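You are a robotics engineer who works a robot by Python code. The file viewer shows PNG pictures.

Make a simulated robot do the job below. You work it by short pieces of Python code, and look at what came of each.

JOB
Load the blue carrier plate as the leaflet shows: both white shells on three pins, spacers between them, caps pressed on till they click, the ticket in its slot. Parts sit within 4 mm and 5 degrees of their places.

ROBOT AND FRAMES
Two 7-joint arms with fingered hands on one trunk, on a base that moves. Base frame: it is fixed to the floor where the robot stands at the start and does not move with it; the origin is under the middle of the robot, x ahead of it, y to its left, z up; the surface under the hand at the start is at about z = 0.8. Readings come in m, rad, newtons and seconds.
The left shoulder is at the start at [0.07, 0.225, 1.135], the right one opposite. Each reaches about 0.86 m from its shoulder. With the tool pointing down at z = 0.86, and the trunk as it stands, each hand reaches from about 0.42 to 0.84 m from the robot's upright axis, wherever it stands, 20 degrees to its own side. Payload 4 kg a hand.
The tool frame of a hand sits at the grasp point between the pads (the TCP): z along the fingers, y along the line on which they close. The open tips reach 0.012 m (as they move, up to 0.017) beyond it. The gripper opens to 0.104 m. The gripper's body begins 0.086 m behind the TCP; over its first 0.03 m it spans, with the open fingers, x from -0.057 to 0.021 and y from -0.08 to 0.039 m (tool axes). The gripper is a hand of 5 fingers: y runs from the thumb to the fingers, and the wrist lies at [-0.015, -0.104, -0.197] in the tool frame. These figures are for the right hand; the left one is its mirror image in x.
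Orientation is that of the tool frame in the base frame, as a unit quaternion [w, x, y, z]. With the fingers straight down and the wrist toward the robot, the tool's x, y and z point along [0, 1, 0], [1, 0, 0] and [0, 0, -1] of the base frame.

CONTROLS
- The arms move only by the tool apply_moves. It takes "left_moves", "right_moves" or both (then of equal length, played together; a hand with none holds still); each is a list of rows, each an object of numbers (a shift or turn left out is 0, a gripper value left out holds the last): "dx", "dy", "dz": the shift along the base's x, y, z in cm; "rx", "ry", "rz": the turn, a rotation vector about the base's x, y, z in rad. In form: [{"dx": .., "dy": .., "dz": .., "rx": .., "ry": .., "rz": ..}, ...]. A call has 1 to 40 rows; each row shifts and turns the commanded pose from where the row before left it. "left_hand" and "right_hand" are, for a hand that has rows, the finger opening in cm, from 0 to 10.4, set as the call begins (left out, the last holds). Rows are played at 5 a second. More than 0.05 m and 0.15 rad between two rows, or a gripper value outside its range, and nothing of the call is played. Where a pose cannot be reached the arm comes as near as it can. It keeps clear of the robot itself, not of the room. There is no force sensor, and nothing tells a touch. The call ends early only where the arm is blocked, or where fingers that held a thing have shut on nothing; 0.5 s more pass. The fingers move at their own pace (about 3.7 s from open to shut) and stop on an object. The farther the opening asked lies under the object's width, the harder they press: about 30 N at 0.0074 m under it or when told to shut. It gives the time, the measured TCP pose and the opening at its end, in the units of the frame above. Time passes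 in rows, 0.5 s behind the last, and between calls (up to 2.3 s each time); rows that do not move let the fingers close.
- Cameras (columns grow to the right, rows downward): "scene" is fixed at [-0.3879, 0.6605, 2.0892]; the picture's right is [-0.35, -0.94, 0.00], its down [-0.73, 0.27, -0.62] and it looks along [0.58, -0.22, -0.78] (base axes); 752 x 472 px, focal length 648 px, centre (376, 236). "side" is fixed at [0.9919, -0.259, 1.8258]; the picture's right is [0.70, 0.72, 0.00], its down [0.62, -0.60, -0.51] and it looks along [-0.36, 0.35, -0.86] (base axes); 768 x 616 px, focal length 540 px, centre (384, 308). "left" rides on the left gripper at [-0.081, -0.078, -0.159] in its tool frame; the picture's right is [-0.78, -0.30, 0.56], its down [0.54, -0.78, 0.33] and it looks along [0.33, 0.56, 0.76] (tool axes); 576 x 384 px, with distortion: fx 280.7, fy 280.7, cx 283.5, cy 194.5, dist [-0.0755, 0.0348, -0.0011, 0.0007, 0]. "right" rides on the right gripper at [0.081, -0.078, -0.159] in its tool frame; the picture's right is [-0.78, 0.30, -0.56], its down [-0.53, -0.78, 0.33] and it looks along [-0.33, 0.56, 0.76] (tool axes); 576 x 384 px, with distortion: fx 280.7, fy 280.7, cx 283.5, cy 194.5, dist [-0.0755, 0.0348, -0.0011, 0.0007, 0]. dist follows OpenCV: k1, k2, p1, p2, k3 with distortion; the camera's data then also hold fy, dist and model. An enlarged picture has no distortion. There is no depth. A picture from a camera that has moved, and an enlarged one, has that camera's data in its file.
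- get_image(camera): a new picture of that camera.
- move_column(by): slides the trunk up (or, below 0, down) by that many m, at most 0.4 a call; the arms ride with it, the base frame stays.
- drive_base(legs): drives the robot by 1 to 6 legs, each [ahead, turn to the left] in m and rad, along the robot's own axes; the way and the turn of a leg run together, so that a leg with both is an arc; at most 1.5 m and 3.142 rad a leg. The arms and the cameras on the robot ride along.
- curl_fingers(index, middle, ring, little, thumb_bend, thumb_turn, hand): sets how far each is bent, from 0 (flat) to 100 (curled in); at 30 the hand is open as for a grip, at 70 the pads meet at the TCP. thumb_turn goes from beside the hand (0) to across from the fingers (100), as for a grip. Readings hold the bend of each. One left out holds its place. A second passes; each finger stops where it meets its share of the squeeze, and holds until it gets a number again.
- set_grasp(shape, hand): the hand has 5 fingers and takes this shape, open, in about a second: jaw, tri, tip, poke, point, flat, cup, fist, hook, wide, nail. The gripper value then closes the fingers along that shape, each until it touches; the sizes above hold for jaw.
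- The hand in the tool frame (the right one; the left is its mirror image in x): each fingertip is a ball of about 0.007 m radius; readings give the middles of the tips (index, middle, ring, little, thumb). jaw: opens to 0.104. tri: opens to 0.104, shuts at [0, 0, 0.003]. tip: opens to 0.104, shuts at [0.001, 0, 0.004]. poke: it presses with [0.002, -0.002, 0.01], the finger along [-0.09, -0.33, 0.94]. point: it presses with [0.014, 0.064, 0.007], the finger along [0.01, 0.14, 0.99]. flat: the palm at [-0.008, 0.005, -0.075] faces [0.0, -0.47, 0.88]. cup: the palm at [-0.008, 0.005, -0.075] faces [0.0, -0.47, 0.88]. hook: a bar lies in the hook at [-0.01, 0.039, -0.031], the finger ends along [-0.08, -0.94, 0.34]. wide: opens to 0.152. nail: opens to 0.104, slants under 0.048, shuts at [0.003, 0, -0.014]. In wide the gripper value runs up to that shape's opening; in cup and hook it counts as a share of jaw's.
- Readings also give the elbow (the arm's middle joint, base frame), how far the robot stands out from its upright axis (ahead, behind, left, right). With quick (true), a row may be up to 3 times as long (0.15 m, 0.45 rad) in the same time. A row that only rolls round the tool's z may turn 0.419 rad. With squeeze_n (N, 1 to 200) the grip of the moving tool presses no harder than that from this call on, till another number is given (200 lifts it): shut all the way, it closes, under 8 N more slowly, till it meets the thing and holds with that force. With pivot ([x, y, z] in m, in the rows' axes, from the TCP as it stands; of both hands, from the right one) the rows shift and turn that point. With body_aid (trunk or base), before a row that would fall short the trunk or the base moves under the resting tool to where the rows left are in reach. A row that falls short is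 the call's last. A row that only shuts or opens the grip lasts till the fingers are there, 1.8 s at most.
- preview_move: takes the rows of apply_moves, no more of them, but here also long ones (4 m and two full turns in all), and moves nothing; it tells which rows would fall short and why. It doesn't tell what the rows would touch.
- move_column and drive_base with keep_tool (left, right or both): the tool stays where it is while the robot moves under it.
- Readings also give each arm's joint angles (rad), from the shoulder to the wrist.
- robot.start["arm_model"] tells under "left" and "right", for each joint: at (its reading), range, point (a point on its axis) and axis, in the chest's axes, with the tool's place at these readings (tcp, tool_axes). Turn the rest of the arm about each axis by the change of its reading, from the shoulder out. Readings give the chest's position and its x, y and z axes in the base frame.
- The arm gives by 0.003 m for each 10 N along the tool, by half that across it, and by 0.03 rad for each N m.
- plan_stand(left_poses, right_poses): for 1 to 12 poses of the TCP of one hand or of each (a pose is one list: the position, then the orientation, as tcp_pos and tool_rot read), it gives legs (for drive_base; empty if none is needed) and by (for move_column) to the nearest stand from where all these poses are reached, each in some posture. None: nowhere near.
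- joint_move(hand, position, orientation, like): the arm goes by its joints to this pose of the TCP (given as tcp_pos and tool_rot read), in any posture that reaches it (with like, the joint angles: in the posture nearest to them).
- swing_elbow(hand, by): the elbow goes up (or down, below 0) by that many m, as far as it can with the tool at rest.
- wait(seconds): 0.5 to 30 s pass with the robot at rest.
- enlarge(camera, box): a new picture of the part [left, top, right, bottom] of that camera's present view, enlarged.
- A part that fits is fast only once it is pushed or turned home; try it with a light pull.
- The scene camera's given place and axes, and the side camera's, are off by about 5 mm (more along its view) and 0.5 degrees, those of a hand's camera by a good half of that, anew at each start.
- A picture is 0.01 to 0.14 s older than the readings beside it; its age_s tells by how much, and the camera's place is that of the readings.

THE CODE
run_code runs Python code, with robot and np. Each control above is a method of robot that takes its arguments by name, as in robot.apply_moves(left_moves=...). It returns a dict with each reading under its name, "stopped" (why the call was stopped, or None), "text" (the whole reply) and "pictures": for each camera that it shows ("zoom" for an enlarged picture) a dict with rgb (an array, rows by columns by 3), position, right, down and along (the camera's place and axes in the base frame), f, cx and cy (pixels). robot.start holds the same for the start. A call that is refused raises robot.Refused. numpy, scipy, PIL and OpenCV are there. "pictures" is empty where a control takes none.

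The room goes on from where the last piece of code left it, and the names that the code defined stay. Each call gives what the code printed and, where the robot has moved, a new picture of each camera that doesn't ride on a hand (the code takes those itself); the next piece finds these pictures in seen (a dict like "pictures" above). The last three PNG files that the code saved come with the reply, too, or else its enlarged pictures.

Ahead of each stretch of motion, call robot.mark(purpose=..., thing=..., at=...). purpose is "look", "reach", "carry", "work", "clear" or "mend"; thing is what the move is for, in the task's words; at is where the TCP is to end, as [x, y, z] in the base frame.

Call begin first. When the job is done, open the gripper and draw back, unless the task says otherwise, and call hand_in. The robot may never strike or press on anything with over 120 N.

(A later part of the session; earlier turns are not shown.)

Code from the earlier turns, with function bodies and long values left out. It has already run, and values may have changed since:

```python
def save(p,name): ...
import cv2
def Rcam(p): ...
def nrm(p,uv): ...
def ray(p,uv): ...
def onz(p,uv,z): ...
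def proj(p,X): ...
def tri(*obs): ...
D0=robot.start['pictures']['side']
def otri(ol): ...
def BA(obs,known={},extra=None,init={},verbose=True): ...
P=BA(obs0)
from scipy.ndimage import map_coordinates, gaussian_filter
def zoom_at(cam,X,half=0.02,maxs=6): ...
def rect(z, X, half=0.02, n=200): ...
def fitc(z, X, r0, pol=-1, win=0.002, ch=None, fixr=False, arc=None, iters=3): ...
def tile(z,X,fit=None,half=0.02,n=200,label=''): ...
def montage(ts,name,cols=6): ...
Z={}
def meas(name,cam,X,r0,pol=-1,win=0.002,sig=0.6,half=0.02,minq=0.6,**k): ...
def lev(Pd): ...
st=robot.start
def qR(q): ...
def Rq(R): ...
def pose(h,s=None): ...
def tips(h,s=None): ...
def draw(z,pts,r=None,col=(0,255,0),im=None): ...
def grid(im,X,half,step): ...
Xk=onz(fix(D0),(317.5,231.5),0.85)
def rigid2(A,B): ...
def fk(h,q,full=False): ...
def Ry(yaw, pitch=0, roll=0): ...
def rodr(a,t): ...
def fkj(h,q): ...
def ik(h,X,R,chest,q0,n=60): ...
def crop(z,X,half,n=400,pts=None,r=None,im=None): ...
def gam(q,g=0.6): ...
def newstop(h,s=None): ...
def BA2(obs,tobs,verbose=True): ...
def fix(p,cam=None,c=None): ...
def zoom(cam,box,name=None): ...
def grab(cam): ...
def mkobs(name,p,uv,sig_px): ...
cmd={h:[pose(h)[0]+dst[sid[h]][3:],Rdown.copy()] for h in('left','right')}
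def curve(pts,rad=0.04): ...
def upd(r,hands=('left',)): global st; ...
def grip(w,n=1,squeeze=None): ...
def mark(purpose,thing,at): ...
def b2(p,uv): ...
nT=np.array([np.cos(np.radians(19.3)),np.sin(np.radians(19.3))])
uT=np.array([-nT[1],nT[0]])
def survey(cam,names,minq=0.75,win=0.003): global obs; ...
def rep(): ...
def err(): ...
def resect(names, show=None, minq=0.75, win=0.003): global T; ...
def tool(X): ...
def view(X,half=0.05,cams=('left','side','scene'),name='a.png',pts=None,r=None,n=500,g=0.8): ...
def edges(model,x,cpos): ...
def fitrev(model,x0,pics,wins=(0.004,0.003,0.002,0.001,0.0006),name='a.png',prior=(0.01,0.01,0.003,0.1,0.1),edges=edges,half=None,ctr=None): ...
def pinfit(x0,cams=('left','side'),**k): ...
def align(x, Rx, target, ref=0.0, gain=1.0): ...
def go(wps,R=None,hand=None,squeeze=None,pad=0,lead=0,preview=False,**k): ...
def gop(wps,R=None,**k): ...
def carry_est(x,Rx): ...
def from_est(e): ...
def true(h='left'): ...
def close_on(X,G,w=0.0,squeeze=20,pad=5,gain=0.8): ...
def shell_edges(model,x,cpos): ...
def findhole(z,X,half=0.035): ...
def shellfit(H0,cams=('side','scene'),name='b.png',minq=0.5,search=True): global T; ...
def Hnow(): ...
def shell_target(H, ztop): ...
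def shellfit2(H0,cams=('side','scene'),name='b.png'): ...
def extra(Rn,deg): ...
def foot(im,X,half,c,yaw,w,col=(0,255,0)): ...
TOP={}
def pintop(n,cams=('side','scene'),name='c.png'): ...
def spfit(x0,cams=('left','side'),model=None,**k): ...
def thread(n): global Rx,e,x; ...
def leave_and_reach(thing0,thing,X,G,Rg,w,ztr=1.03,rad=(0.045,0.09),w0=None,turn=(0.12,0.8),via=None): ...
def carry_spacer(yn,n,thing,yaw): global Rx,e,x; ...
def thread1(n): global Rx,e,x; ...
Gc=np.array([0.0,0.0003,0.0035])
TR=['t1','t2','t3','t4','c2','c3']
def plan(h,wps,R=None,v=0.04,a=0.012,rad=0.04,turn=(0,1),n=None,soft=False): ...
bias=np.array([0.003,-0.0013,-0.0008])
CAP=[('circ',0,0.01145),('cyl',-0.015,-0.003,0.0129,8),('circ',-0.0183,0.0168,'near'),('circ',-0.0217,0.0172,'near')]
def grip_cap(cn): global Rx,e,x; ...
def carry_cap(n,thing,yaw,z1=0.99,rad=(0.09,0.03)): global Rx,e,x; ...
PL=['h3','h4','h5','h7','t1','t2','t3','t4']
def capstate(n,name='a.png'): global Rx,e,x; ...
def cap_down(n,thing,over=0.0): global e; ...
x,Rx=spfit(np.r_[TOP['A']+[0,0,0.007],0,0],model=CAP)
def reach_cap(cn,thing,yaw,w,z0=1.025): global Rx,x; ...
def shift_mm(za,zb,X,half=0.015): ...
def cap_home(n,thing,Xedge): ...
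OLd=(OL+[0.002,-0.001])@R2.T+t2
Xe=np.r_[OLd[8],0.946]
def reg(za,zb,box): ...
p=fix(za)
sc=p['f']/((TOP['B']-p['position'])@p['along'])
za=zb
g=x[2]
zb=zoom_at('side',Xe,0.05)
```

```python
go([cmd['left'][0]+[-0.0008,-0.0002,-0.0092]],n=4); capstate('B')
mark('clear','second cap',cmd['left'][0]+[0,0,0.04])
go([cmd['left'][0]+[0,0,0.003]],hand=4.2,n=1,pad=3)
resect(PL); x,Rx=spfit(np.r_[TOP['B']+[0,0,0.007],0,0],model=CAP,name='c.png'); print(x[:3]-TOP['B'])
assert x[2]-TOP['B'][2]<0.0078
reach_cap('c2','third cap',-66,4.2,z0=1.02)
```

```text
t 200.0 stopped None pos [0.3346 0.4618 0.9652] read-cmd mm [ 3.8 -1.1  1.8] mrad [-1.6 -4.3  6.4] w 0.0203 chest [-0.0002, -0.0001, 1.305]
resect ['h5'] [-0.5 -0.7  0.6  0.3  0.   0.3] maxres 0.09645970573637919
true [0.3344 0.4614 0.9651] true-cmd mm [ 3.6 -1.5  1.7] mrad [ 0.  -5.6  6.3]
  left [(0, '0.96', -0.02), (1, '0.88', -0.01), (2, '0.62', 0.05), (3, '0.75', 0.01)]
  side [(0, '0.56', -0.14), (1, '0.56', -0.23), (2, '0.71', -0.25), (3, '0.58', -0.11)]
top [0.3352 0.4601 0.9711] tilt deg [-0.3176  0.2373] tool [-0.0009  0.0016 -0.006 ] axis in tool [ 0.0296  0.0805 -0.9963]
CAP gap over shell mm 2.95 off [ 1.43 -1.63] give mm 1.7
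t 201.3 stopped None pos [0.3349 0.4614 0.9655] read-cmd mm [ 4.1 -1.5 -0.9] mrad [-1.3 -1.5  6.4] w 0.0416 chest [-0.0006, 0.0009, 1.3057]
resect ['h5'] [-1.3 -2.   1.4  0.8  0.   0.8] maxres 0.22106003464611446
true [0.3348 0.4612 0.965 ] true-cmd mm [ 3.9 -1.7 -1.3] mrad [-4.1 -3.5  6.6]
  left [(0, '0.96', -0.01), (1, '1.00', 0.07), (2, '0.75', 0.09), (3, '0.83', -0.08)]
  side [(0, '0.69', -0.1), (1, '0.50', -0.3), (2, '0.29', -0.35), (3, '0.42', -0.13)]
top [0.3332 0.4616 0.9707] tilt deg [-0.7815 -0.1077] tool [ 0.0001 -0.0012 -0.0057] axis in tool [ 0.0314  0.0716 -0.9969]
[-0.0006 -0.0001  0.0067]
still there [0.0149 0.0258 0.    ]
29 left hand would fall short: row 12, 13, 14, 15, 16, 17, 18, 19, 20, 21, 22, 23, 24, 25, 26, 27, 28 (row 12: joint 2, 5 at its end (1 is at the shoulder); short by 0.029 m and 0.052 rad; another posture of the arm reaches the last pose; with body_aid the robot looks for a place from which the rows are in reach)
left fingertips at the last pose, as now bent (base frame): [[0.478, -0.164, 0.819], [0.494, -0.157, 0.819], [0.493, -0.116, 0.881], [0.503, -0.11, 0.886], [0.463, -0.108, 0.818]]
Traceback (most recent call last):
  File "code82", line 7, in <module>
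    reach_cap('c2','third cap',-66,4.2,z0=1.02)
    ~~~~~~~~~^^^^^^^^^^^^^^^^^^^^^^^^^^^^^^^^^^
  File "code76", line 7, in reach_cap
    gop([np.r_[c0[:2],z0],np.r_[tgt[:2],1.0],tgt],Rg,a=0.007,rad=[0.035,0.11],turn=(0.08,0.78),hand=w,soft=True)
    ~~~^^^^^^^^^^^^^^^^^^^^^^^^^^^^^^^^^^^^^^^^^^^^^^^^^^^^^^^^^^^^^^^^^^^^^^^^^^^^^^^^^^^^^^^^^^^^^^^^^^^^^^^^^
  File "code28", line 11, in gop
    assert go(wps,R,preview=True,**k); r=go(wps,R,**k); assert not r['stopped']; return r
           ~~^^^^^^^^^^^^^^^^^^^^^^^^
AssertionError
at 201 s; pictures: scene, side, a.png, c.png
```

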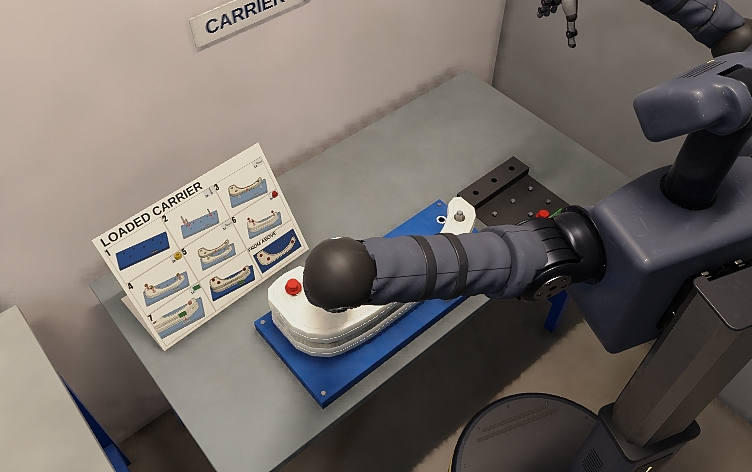

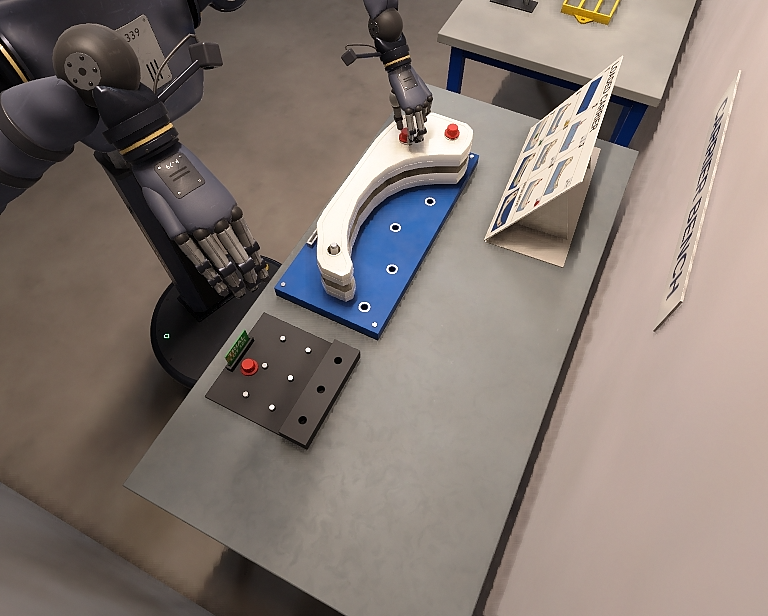

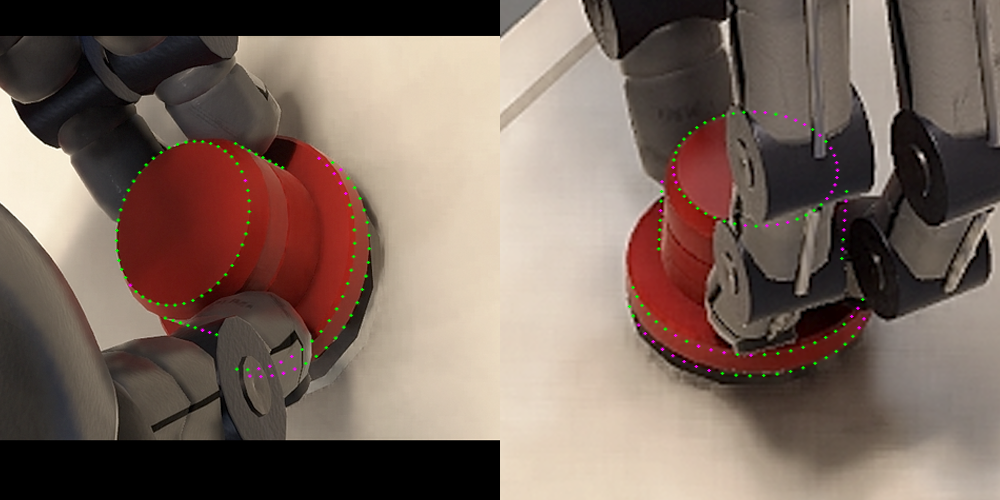

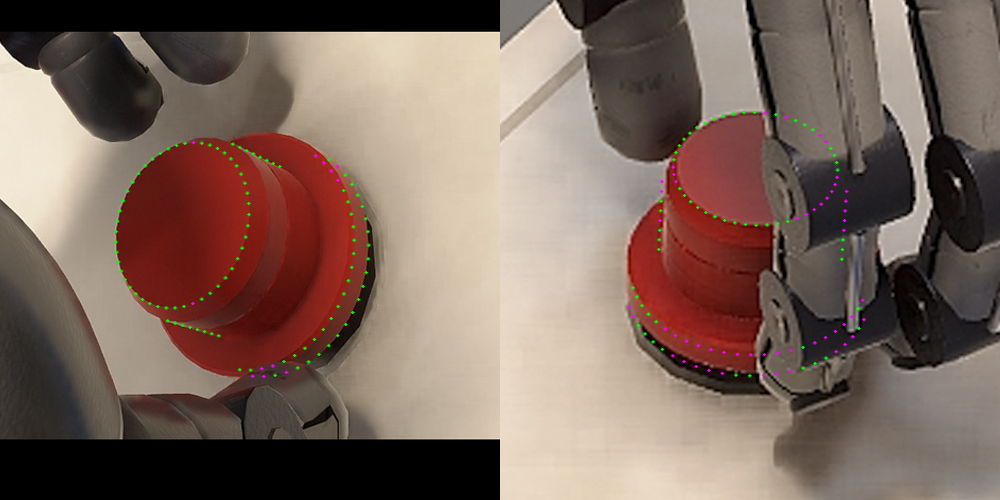

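```python
print(st['left_joint angles'],st['left_elbow'])
c0=cmd['left'][0].copy()
for yaw in(-66,):
  Rg=Ry(yaw,pitch=2.3); tgt=np.r_[P['c2'][:2],0.8198]-Rg@Gc-bias
  for turn in((0.3,0.8),(0.45,0.85),(0.55,0.88)):
    for via in([],[[0.47,0.25,1.01]]):
        print(yaw,turn,via,end=' ')
        go([np.r_[c0[:2],1.02]]+via+[np.r_[tgt[:2],1.0],tgt],Rg,a=0.007,rad=[0.035]+[0.12]*len(via)+[0.11],turn=turn,soft=True,preview=True)
```

```text
[0.082, 1.99, -1.082, 2.114, 1.81, 0.204, -0.284] [0.0688, 0.5366, 1.4212]
-66 (0.3, 0.8) [] 29 left hand would fall short: row 10, 11, 12, 13, 14, 15, 16, 17, 18, 19, 21, 22, 23, 24, 25, 26, 27, 28 (row 10: joint 2, 4, 5 at its end (1 is at the shoulder); short by 0.029 m and 0.035 rad; another posture of the arm reaches the last pose; with body_aid the robot looks for a place from which the rows are in reach)
left fingertips at the last pose, as now bent (base frame): [[0.478, -0.164, 0.819], [0.494, -0.157, 0.819], [0.493, -0.116, 0.881], [0.502, -0.11, 0.886], [0.463, -0.108, 0.818]]
-66 (0.3, 0.8) [[0.47, 0.25, 1.01]] 30 left hand would fall short: row 10, 11, 12, 13, 14, 15, 16, 17, 18, 19, 20, 21, 22, 23, 24, 25, 26, 27, 28 (row 10: joint 2, 5 at its end (1 is at the shoulder); short by 0.011 m and 0.017 rad; another posture of the arm reaches the last pose; with body_aid the robot looks for a place from which the rows are in reach)
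left fingertips at the last pose, as now bent (base frame): [[0.478, -0.164, 0.819], [0.494, -0.157, 0.819], [0.493, -0.116, 0.881], [0.503, -0.11, 0.886], [0.463, -0.109, 0.818]]
-66 (0.45, 0.85) [] 29 left hand would fall short: row 10, 11, 12, 13, 14, 15, 16, 17, 18, 19, 20, 21, 22, 23, 24, 25, 26, 27, 28 (row 10: joint 2, 4, 5 at its end (1 is at the shoulder); short by 0.036 m and 0.0 rad; another posture of the arm reaches the last pose; with body_aid the robot looks for a place from which the rows are in reach)
left fingertips at the last pose, as now bent (base frame): [[0.478, -0.164, 0.819], [0.494, -0.157, 0.819], [0.493, -0.116, 0.881], [0.503, -0.11, 0.886], [0.463, -0.108, 0.818]]
-66 (0.45, 0.85) [[0.47, 0.25, 1.01]] 30 left hand would fall short: row 10, 11, 12, 13, 14, 15, 16, 17, 18, 19, 20, 21, 22, 23, 24, 25, 26, 27, 28 (row 10: joint 2, 5 at its end (1 is at the shoulder); short by 0.021 m and 0.017 rad; another posture of the arm reaches the last pose; with body_aid the robot looks for a place from which the rows are in reach)
left fingertips at the last pose, as now bent (base frame): [[0.478, -0.165, 0.819], [0.494, -0.157, 0.819], [0.493, -0.116, 0.881], [0.503, -0.11, 0.886], [0.463, -0.109, 0.818]]
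-66 (0.55, 0.88) [] 33 left hand would fall short: row 11, 12, 13, 14, 15, 16, 17, 18, 20, 23, 24, 25, 26, 27, 28, 29, 30, 31, 33 (row 11: joint 2, 4, 5 at its end (1 is at the shoulder); short by 0.022 m and 0.0 rad; another posture of the arm reaches the last pose; with body_aid the robot looks for a place from which the rows are in reach)
left fingertips at the last pose, as now bent (base frame): [[0.478, -0.164, 0.819], [0.494, -0.156, 0.819], [0.493, -0.116, 0.881], [0.502, -0.109, 0.886], [0.462, -0.108, 0.818]
-66 (0.55, 0.88) [[0.47, 0.25, 1.01]] 33 left hand would fall short: row 11, 12, 13, 14, 15, 16, 17, 19, 22, 24, 25, 26, 27, 28, 29, 30, 31, 33 (row 11: joint 2, 5 at its end (1 is at the shoulder); short by 0.022 m and 0.0 rad; another posture of the arm reaches the last pose; with body_aid the robot looks for a place from which the rows are in reach)
left fingertips at the last pose, as now bent (base frame): [[0.478, -0.164, 0.819], [0.494, -0.157, 0.819], [0.494, -0.116, 0.881], [0.503, -0.11, 0.886], [0.463, -0.109, 0.818]]
at 201 s; pictures: scene, side
```

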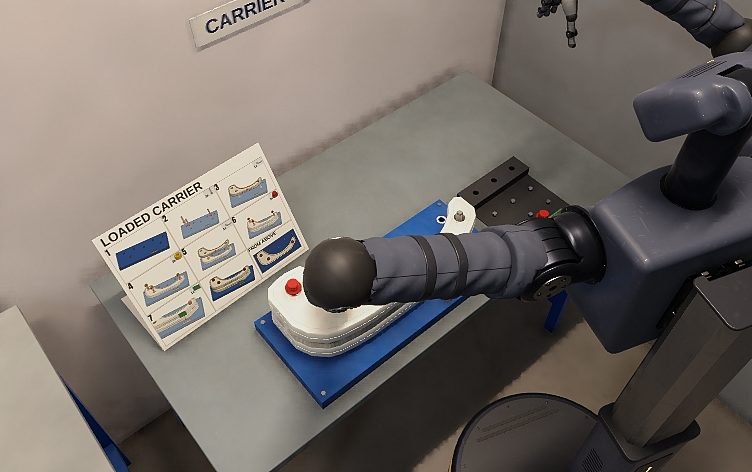

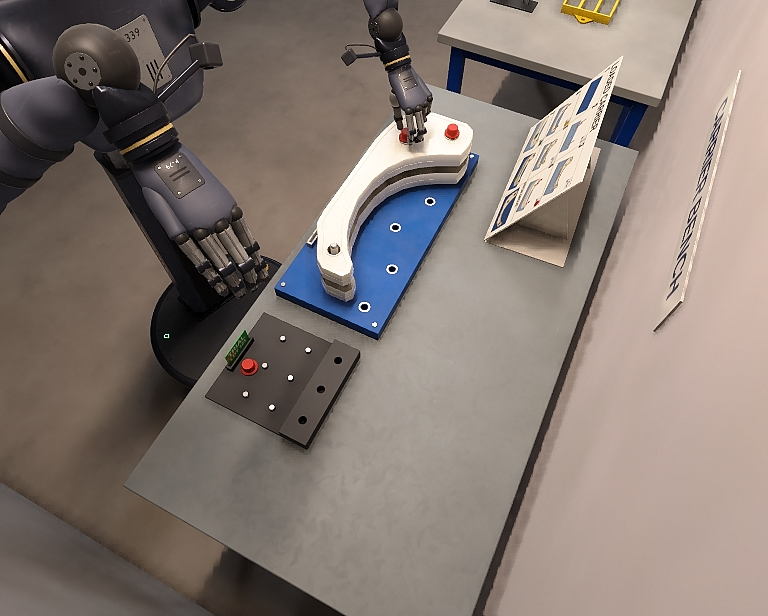

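```python
def pv(wps,R,**k):
    rows,_=plan('left',wps,R,**k); t=robot.preview_move(left_moves=rows)['text']; return len(rows),t.split('\n')[0][:40]+' '+(t[t.find('(row'):][:70] if '(row' in t else '')
for turn in((0.04,0.3),(0.04,0.5),(0.1,0.8)):
    for via in([],[[0.47,0.3,1.01]],[[0.52,0.32,1.01]]):
        print(turn,via,pv([np.r_[c0[:2],1.02]]+via+[np.r_[tgt[:2],1.0],tgt],Rg,a=0.007,rad=[0.035]+[0.12]*len(via)+[0.11],turn=turn,soft=True))
```

```text
(0.04, 0.3) [] (40, 'every row is in reach ')
(0.04, 0.3) [[0.47, 0.3, 1.01]] (40, 'every row is in reach ')
(0.04, 0.3) [[0.52, 0.32, 1.01]] (40, 'every row is in reach ')
(0.04, 0.5) [] (29, 'left hand would fall short: row 13, 14,  (row 13: joint 2, 5 at its end (1 is at the shoulder); short by 0.007 ')
(0.04, 0.5) [[0.47, 0.3, 1.01]] (30, 'left hand would fall short: row 15, 16,  (row 15: joint 1, 2 at its end (1 is at the shoulder); short by 0.009 ')
(0.04, 0.5) [[0.52, 0.32, 1.01]] (31, 'every row is in reach ')
(0.1, 0.8) [] (29, 'left hand would fall short: row 12, 13,  (row 12: joint 2, 5 at its end (1 is at the shoulder); short by 0.037 ')
(0.1, 0.8) [[0.47, 0.3, 1.01]] (30, 'left hand would fall short: row 13, 14,  (row 13: joint 2, 5 at its end (1 is at the shoulder); short by 0.031 ')
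(0.1, 0.8) [[0.52, 0.32, 1.01]] (31, 'left hand would fall short: row 14, 15,  (row 14: joint 2, 5 at its end (1 is at the shoulder); short by 0.03 m')
at 201 s; pictures: scene, side
```

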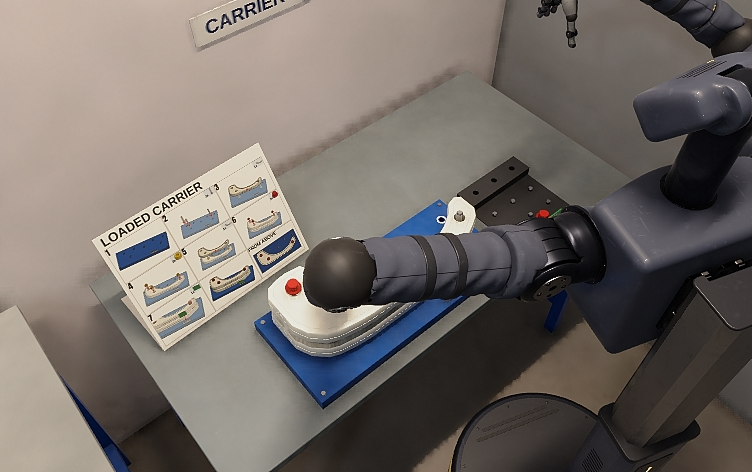

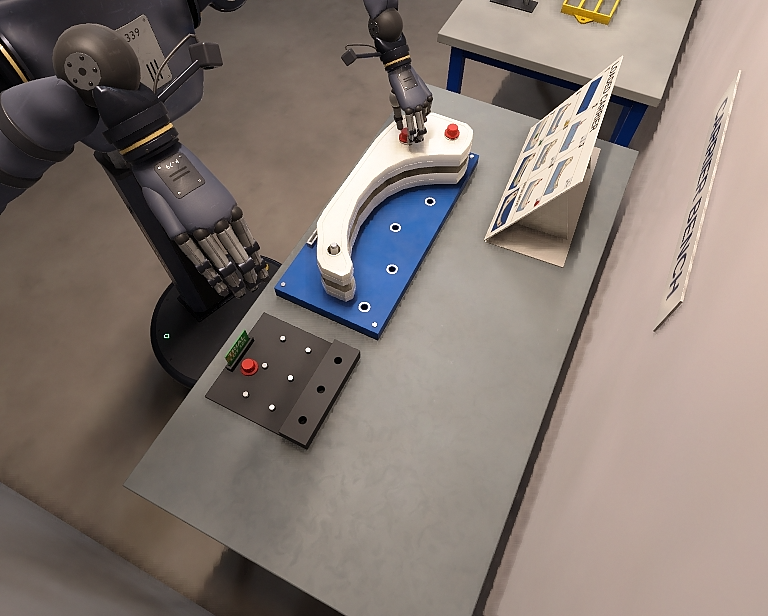

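```python
mark('reach','third cap',tgt)
up=tgt+[0,0,0.06]
for turn in((0.04,0.45),(0.04,0.40),(0.04,0.36),(0.04,0.33)):
    kw=dict(a=0.007,rad=[0.035,0.09],turn=turn); wp=[np.r_[c0[:2],1.02],np.r_[tgt[:2],1.0],up]
    n_,t=pv(wp,Rg,**kw); print(turn,n_,t)
    if t.startswith('every'): break
assert t.startswith('every')
go(wp,Rg,**kw); print(st['left_joint angles'],st['left_elbow'])
resect(['t1','t2','t3','t4','c2'],minq=0.6)
d=true()[0]-cmd['left'][0]; assert np.linalg.norm(d)<0.006
tgt=np.r_[P['c2'][:2],0.8198]-Rg@Gc-(d+bias)/2
gop([tgt],a=0.007,soft=True)
resect(['t1','t2','t3','t4'],minq=0.6)
x,Rx=spfit(np.r_[P['c2'],0,0],cams=('left',),model=CAP,prior=(.01,.01,.0001,.1,.1)); print(x[:3]-P['c2'])
view(true()[0],0.06,cams=('left','side'),pts=tips('left'),r=0.007,name='b.png');
```

```text
(0.04, 0.45) 25 every row is in reach 
t 207.0 stopped None pos [ 0.4744 -0.1349  0.8829] read-cmd mm [ 2.1 -1.1 -1.2] mrad [0.7 2.6 2.1] w 0.0419 chest [-0.0005, 0.0006, 1.3062]
[0.777, 0.14, -1.243, 1.456, 0.763, -0.937, 0.014] [0.3058, 0.2501, 1.0752]
resect ['t3', 'c2'] [ 0.   0.3  0.7  0.  -1.4 -0.1] maxres 0.5478366360751885
true [ 0.4752 -0.1349  0.8844] true-cmd mm [ 2.9 -1.1  0.3] mrad [1.9 1.1 3.2]
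9 in reach
t 209.3 stopped None pos [ 0.4746 -0.1348  0.8228] read-cmd mm [ 2.3 -0.9 -0.7] mrad [0.7 2.6 2.1] w 0.0419 chest [0.0008, -0.0002, 1.3048]
resect [] [0. 0. 0. 0. 0. 0.] maxres None
true [ 0.4741 -0.1327  0.8239] true-cmd mm [1.8 1.2 0.3] mrad [-0.2  1.8  5.4]
  left [(0, '0.94', 0.02), (1, '0.69', 0.1), (2, '0.46', 0.16), (3, '0.50', -0.07)]
top [ 0.4746 -0.1341  0.8283] tilt deg [ 0.2474 -0.4093] tool [-0.0001  0.0016 -0.0044] axis in tool [-0.01    0.0406 -0.9991]
[-0.0009  0.0014  0.0001]
at 209 s; pictures: scene, side, a.png, b.png
```

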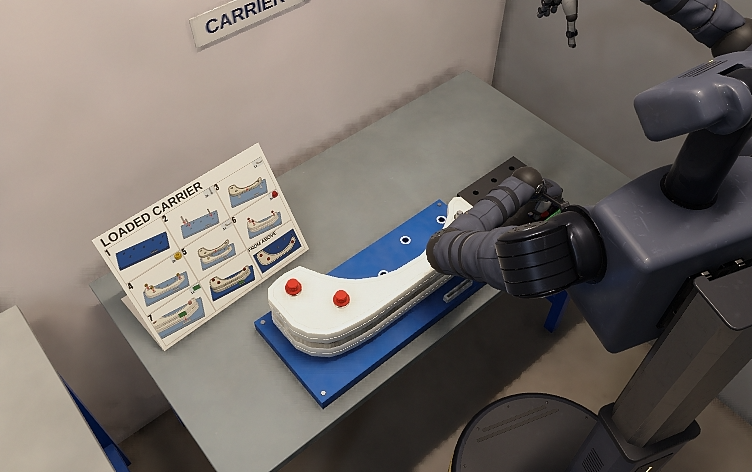

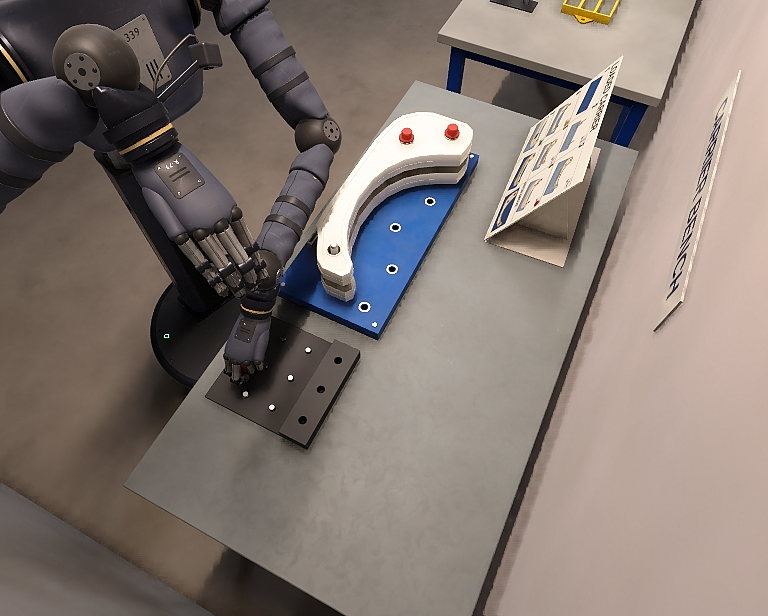

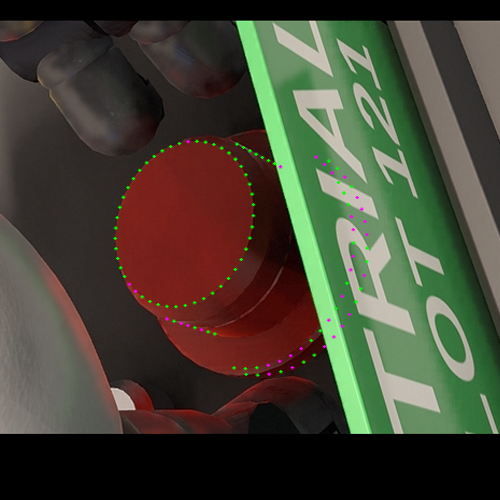

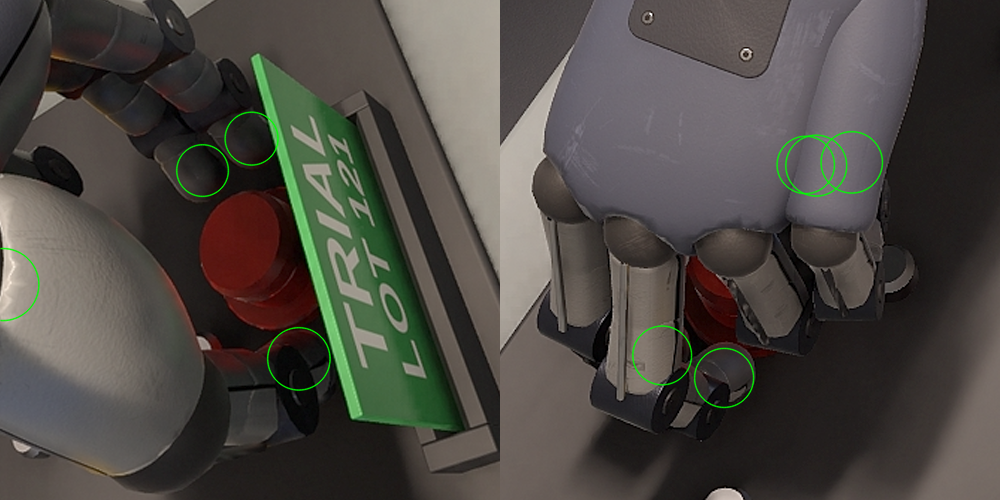

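```python
Ztk_hand=zoom_at('left',[0.44,-0.13,0.84],0.05)
pintop('C',cams=('side',),name='t.png')
close_on(x[:3]-[0,0,0.0085],Gc,w=1.2,squeeze=20,pad=5,gain=0.5)
resect(TR); x,Rx=spfit(np.r_[true()[0]+true()[1]@[0,0.001,-0.0045],0,0],cams=('left',),model=CAP,prior=(.01,.01,.0003,.1,.1),name='c.png'); e=carry_est(x,Rx)
assert 0.0125<st['left_gripper_width']<0.024
e=(e[0],np.array([0.015,0.055,-0.9984]))
carry_cap('C','third cap',5,z1=0.96,rad=(0.07,0.028))
```

```text
side [(0, '1.00', -0.02), (1, '1.00', 0.09)]
pin C top-hole mm [-0.412   0.106   0.0331]
t 211.4 stopped None pos [ 0.4751 -0.1351  0.8225] read-cmd mm [ 2.6 -0.7 -1. ] mrad [0.7 2.6 2.1] w 0.0194 chest [0.0009, -0.0001, 1.3048]
[63.0, 64.0, 100.0, 100.0, 63.0, 100.0] [[-0.0079, 0.0161, 0.0045], [0.0102, 0.0163, 0.0033], [0.026, -0.006, -0.0644], [0.0374, -0.0052, -0.0706], [-0.001, -0.0162, 0.002]]
resect [] [0. 0. 0. 0. 0. 0.] maxres None
true [ 0.475  -0.1345  0.8229] true-cmd mm [ 2.5 -0.2 -0.6] mrad [1.4 1.6 3.8]
  left [(0, '0.96', -0.02), (1, '0.88', 0.02), (2, '0.38', 0.12), (3, '0.42', 0.06)]
top [ 0.4733 -0.1356  0.8316] tilt deg [ 3.2291 -0.4403] tool [-0.0019  0.0006 -0.0087] axis in tool [-0.031   0.0863 -0.9958]
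24 in reach
t 216.5 stopped None pos [0.4549 0.1323 0.9832] read-cmd mm [ 2.3 -0.6 -2.4] mrad [3.7 2.1 3.4] w 0.0187 chest [-0.0002, -0.0011, 1.3055]
resect ['h3', 'h4', 't1', 't4'] [ 0.4 -1.3  0.   1.5  0.9 -0.6] maxres 0.18822833026441166
true [0.4556 0.1326 0.9846] true-cmd mm [ 2.9 -0.3 -1. ] mrad [ 4.3 -0.1  1. ]
  left [(0, '0.92', 0.03), (1, '0.62', 0.03), (2, '0.62', 0.13), (3, '0.75', -0.03)]
  side [(0, '0.67', -0.03), (1, '0.69', 0.0), (2, '0.71', 0.03), (3, '0.88', -0.11)]
top [0.4561 0.1318 0.9908] tilt deg [ 0.385  -1.2517] tool [-0.0008  0.0008 -0.0062] axis in tool [ 0.0145  0.0331 -0.9993]
bottom-pin [1.0187 2.4047 4.8953] [[-0.0082, 0.0158, 0.0027], [0.0096, 0.0157, 0.0028], [0.0254, -0.0041, -0.0653], [0.0374, -0.0052, -0.0706], [-0.001, -0.0177, 0.0028]]
at 217 s; pictures: scene, side, t.png, c.png, a.png
```

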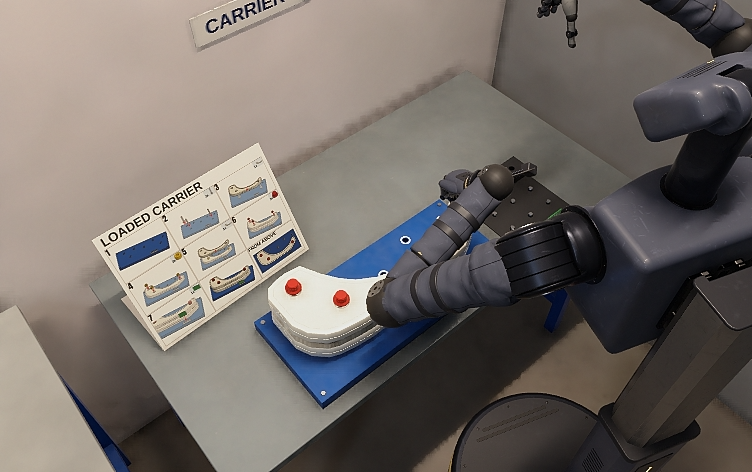

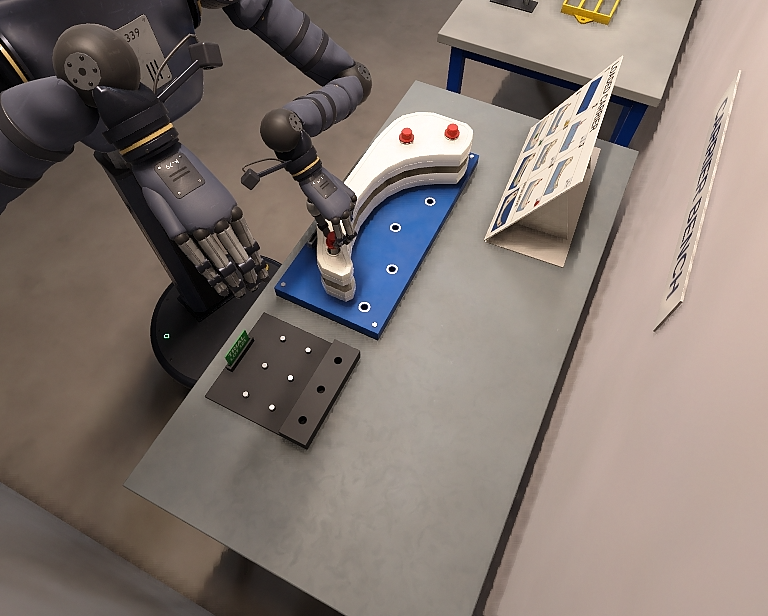

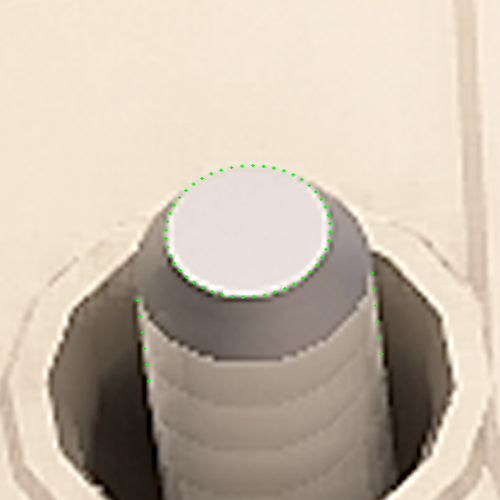

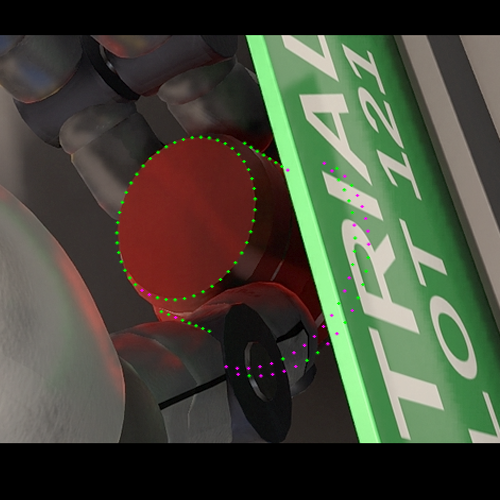

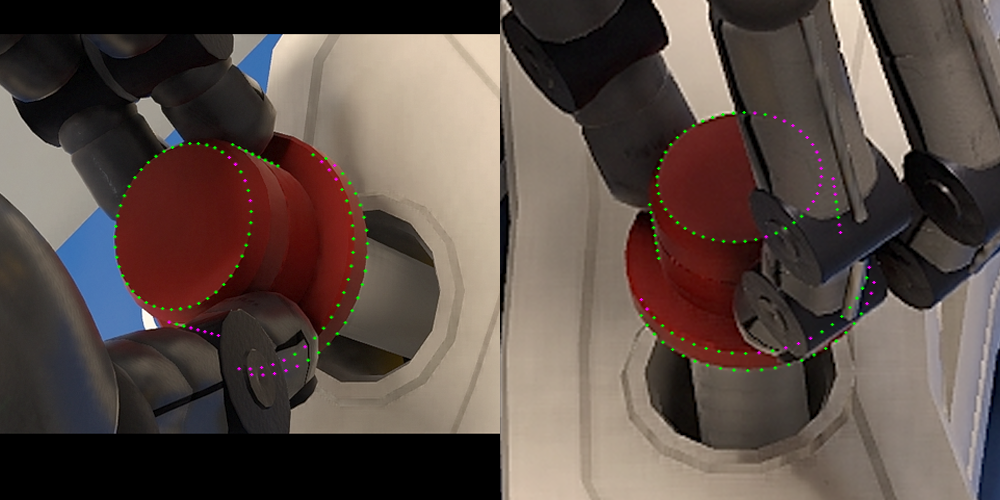

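```python
cap_down('C','third cap',0.001); g=capstate('C'); assert g<0.006
go([cmd['left'][0]+[0,0,-0.0065]],n=3); g=capstate('C'); assert g<0.0036
Xe=np.r_[TOP['C'][:2],0.93]; za=zoom_at('side',Xe,0.05); give=true()[0][2]-cmd['left'][0][2]
go([cmd['left'][0]+[0,0,give+0.0052]],n=5); g2=capstate('C')
zb=zoom_at('side',Xe,0.05); print('cap rose',(g2-g)*1000)
montage([za['rgb'],cv2.absdiff(za['rgb'],zb['rgb'])],'b.png',2)
```

```text
7 in reach
t 218.2 stopped None pos [0.4546 0.1293 0.9641] read-cmd mm [ 2.8 -1.3  2.2] mrad [ 0.4 -4.2  1.8] w 0.0187 chest [-0.0007, -0.0014, 1.3056]
resect ['h3', 't1', 't4'] [ 2.6 -0.  -0.8 -0.1  1.4  0.3] maxres 0.23395436401604797
true [0.4544 0.1298 0.9644] true-cmd mm [ 2.6 -0.8  2.5] mrad [ 1.8 -7.5  1.5]
  left [(0, '0.81', 0.02), (1, '0.69', 0.05), (2, '0.54', 0.16), (3, '0.75', -0.04)]
  side [(0, '0.62', -0.01), (1, '0.50', -0.2), (2, '0.71', -0.11), (3, '0.71', -0.11)]
top [0.4553 0.1295 0.9709] tilt deg [-1.5211  0.0672] tool [-0.0004  0.0011 -0.0065] axis in tool [ 0.0395  0.0526 -0.9978]
CAP gap over shell mm 2.7 off [-0.26 -0.06] give mm 2.5
t 219.0 stopped None pos [0.4547 0.1289 0.9639] read-cmd mm [ 2.9 -1.7  8.5] mrad [ -2.2 -10.    3.2] w 0.0195 chest [-0.0025, -0.001, 1.3047]
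resect ['h3', 't1', 't4'] [ 1.1 -0.7 -0.8  0.7  1.1 -0.4] maxres 0.23295028262870776
true [0.4546 0.1294 0.9642] true-cmd mm [ 2.8 -1.2  8.7] mrad [  0.3 -12.3   2.7]
  left [(0, '0.90', 0.03), (1, '0.75', 0.04), (2, '0.54', 0.15), (3, '0.67', -0.01)]
  side [(0, '0.58', -0.03), (1, '0.50', -0.13), (2, '0.62', -0.02), (3, '0.71', -0.06)]
top [0.4554 0.1292 0.9708] tilt deg [-1.1255 -0.4667] tool [-0.0002  0.0011 -0.0066] axis in tool [ 0.0316  0.0475 -0.9984]
CAP gap over shell mm 2.59 off [-0.16 -0.32] give mm 8.7
t 220.3 stopped None pos [0.4534 0.1292 0.9666] read-cmd mm [ 1.6 -1.4 -2.8] mrad [1.6 0.1 0.6] w 0.0177 chest [0.0004, -0.0001, 1.3048]
resect ['h3', 't1', 't4'] [ 1.4 -1.2 -1.5  1.4  0.3  0.6] maxres 0.19677880021162775
true [0.4544 0.1298 0.9667] true-cmd mm [ 2.6 -0.8 -2.7] mrad [ 3.  -2.2  0.3]
  left [(0, '0.90', 0.03), (1, '0.75', 0.03), (2, '0.58', 0.14), (3, '0.62', -0.0)]
  side [(0, '0.69', -0.03), (1, '0.50', -0.06), (2, '0.71', 0.04), (3, '0.75', -0.13)]
top [0.4553 0.1294 0.9722] tilt deg [-0.7413 -0.4376] tool [-0.0004  0.0011 -0.0055] axis in tool [ 0.0285  0.0375 -0.9989]
CAP gap over shell mm 4.04 off [-0.25 -0.11] give mm -2.7
cap rose 1.4540902313231463
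at 220 s; pictures: scene, side, a.png, b.png
```

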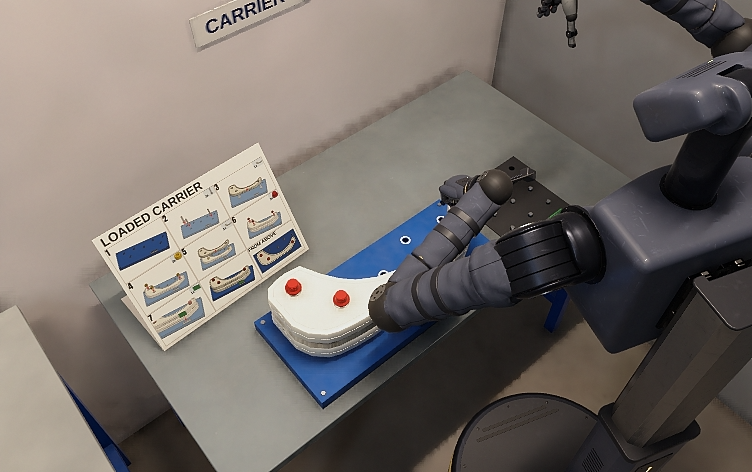

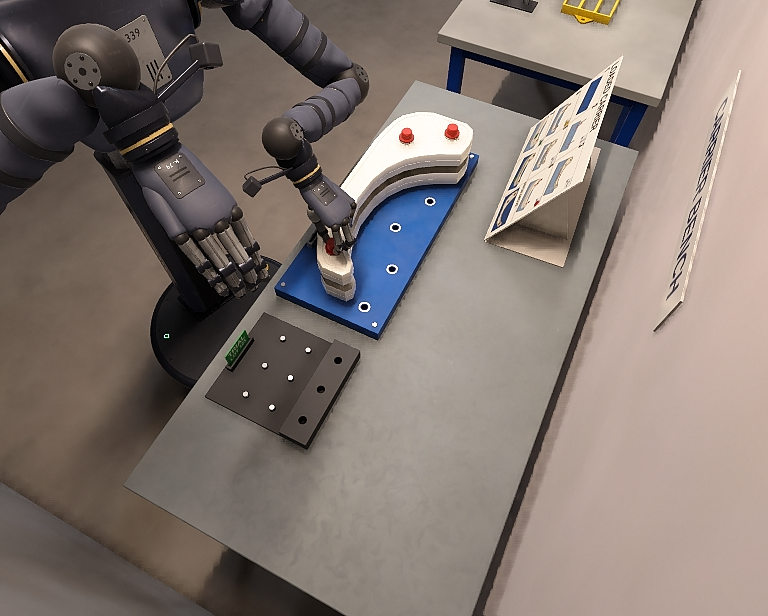

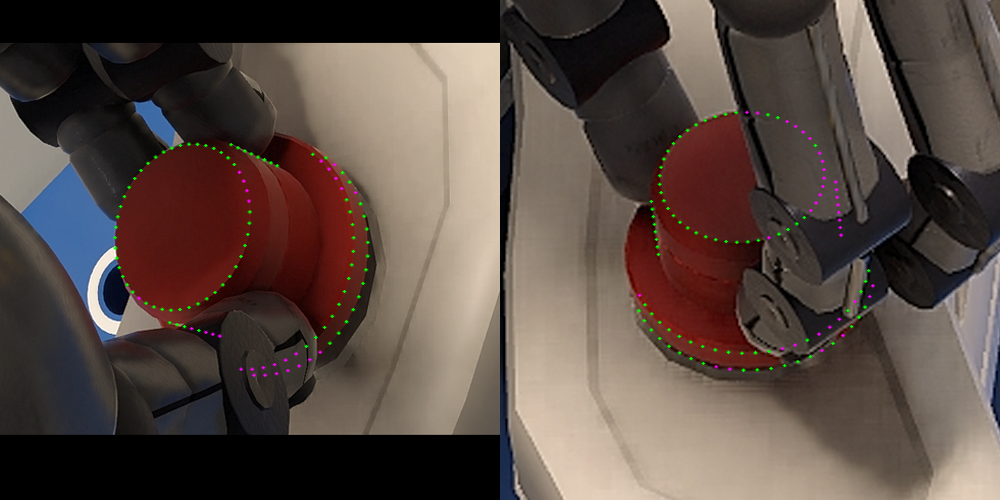

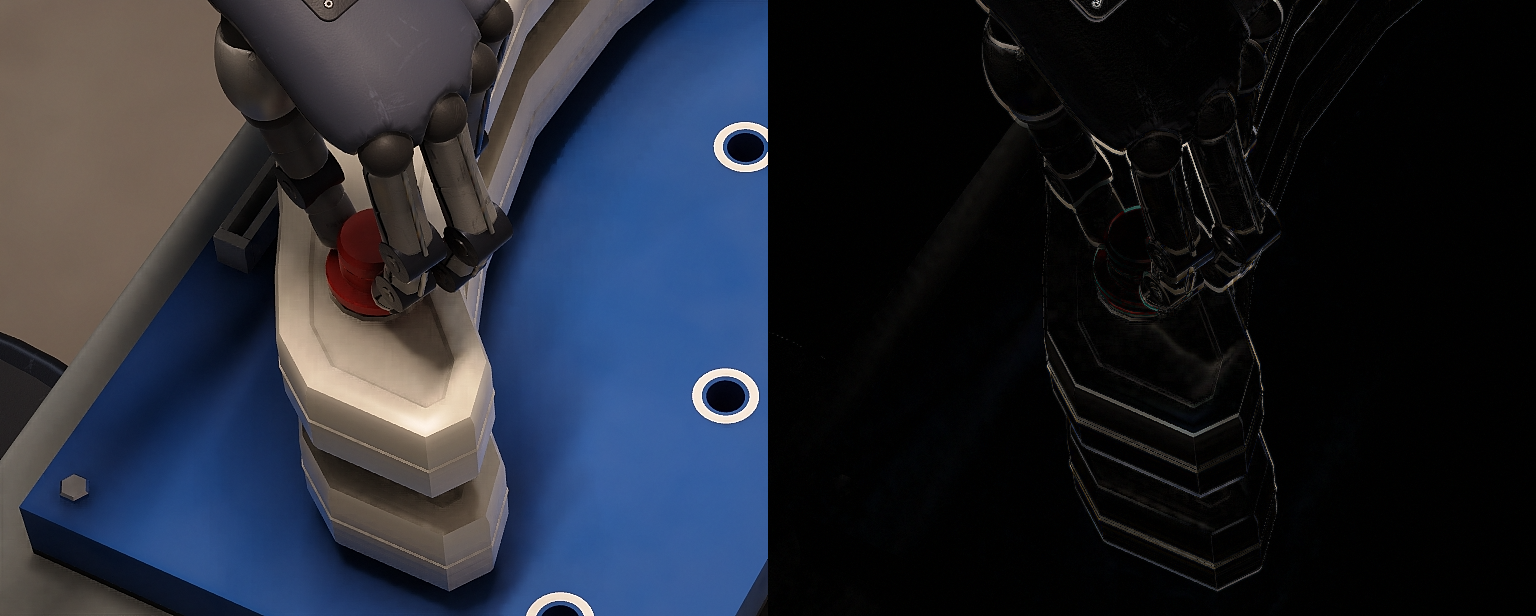

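```python
go([cmd['left'][0]+[0,0,-0.0068]],n=3); capstate('C')
mark('clear','third cap',cmd['left'][0]+[0,0,0.04])
go([cmd['left'][0]+[0,0,0.003]],hand=4.2,n=1,pad=3)
resect(PL); x,Rx=spfit(np.r_[TOP['C']+[0,0,0.007],0,0],model=CAP,name='t.png'); print(x[:3]-TOP['C'])
# curled finger joints in the tool frame, from earlier side crops
ps=fix(D0)
def toolray(tcp,R,uv):
    tcp=np.array(tcp); c=proj(ps,tcp); s=0.06*ps['f']/((tcp-ps['position'])@ps['along'])/250
    o,d=ray(ps,c+(np.array(uv)-250)*s); return R.T@(o-tcp),R.T@d
V=[((0.4741,-0.1327,0.8239),Ry(-66,2.3)),((0.5449,-0.1131,0.8243),Ry(-25,2.3)),((0.4949,-0.1838,0.8228),Ry(-47,2.3))]
for n,uvs in dict(littlePIP=[(348,300),(433,178),(390,243)],ringPIP=[(280,325),(380,248),(322,295)],littleMCP=[(322,240),(413,108),(360,183)],indexPIP=[(70,325),(205,365),(120,350)],middlePIP=[(130,390),(305,385),(198,415)]).items():
    A=np.zeros((3,3));b=np.zeros(3)
    for (t,R),uv in zip(V,uvs):
        o,d=toolray(t,R,uv); M=np.eye(3)-np.outer(d,d); A+=M; b+=M@o
    print(n,np.linalg.solve(A,b))
print('shell n,u',np.c_[OLd[8:15]@nT,OLd[8:15]@uT])
# slot rim from the rectified pictures
Xk[2]=0.8496
montage([gam({'rgb':cv2.warpAffine(rect(Z['slot',c],np.r_[0.3304,0.1806,0.8496],0.05,1000),cv2.getRotationMatrix2D((499.5,499.5),-19.3,1),(1000,1000))[330:670]})['rgb'] for c in('scene','side')],'a.png',1)
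save(Ztk_hand,'b.png')
Z['tk2']=zoom_at('side',[0.44,-0.13,0.84],0.05); save(crop(Z['tk2'],np.array([0.44,-0.13,0.84]),0.045,800),'c.png')
```

```text
t 221.1 stopped None pos [0.4544 0.1291 0.9643] read-cmd mm [ 2.6 -1.5  1.7] mrad [ 0.5 -7.   1.8] w 0.0177 chest [-0.0006, -0.0006, 1.3051]
resect ['h3', 't1', 't4'] [ 1.3 -0.3 -0.9 -0.1  0.7  0.4] maxres 0.2309168036405528
true [0.4555 0.1295 0.9649] true-cmd mm [ 3.7 -1.1  2.3] mrad [ 2.  -6.5  1.9]
  left [(0, '0.90', 0.03), (1, '0.69', 0.07), (2, '0.54', 0.08), (3, '0.62', 0.05)]
  side [(0, '0.67', -0.01), (1, '0.56', -0.01), (2, '0.71', 0.09), (3, '0.71', -0.14)]
top [0.4563 0.129  0.9712] tilt deg [-0.4684  0.117 ] tool [-0.0006  0.001  -0.0063] axis in tool [ 0.0215  0.051  -0.9985]
CAP gap over shell mm 3.04 off [ 0.71 -0.55] give mm 2.3
t 222.4 stopped None pos [0.4533 0.1289 0.9635] read-cmd mm [ 1.5 -1.7 -2.1] mrad [ 3.1 -1.3  1.9] w 0.042 chest [0.0011, -0.0001, 1.305]
resect ['h3', 't1', 't4'] [-0.1 -1.1 -0.3  0.4  0.3  0.6] maxres 0.329491202309129
true [0.4547 0.1298 0.9646] true-cmd mm [ 2.9 -0.8 -1. ] mrad [ 3.2 -1.5  0.8]
  left [(0, '0.81', 0.02), (1, '1.00', 0.08), (2, '0.67', 0.11), (3, '0.92', -0.04)]
  side [(0, '0.77', -0.05), (1, '0.62', -0.23), (2, '0.71', -0.03), (3, '0.79', -0.1)]
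top [0.4559 0.1293 0.9713] tilt deg [-0.3925  0.2935] tool [-0.0005  0.0014 -0.0067] axis in tool [ 0.0215  0.0491 -0.9986]
[ 0.0004 -0.0002  0.0073]
littlePIP [ 0.0467  0.0193 -0.0468]
ringPIP [ 0.0303  0.0268 -0.0348]
littleMCP [ 0.0474  0.0204 -0.0817]
indexPIP [-0.0137  0.0435 -0.0358]
middlePIP [ 0.0059  0.0538 -0.0313]
shell n,u [[ 0.4059  0.3083]
 [ 0.4068  0.2007]
 [ 0.4061  0.1246]
 [ 0.4041  0.0568]
 [ 0.4069  0.0208]
 [ 0.4275 -0.0175]
 [ 0.4534 -0.0641]]
at 222 s; pictures: scene, side, a.png, b.png, c.png
```

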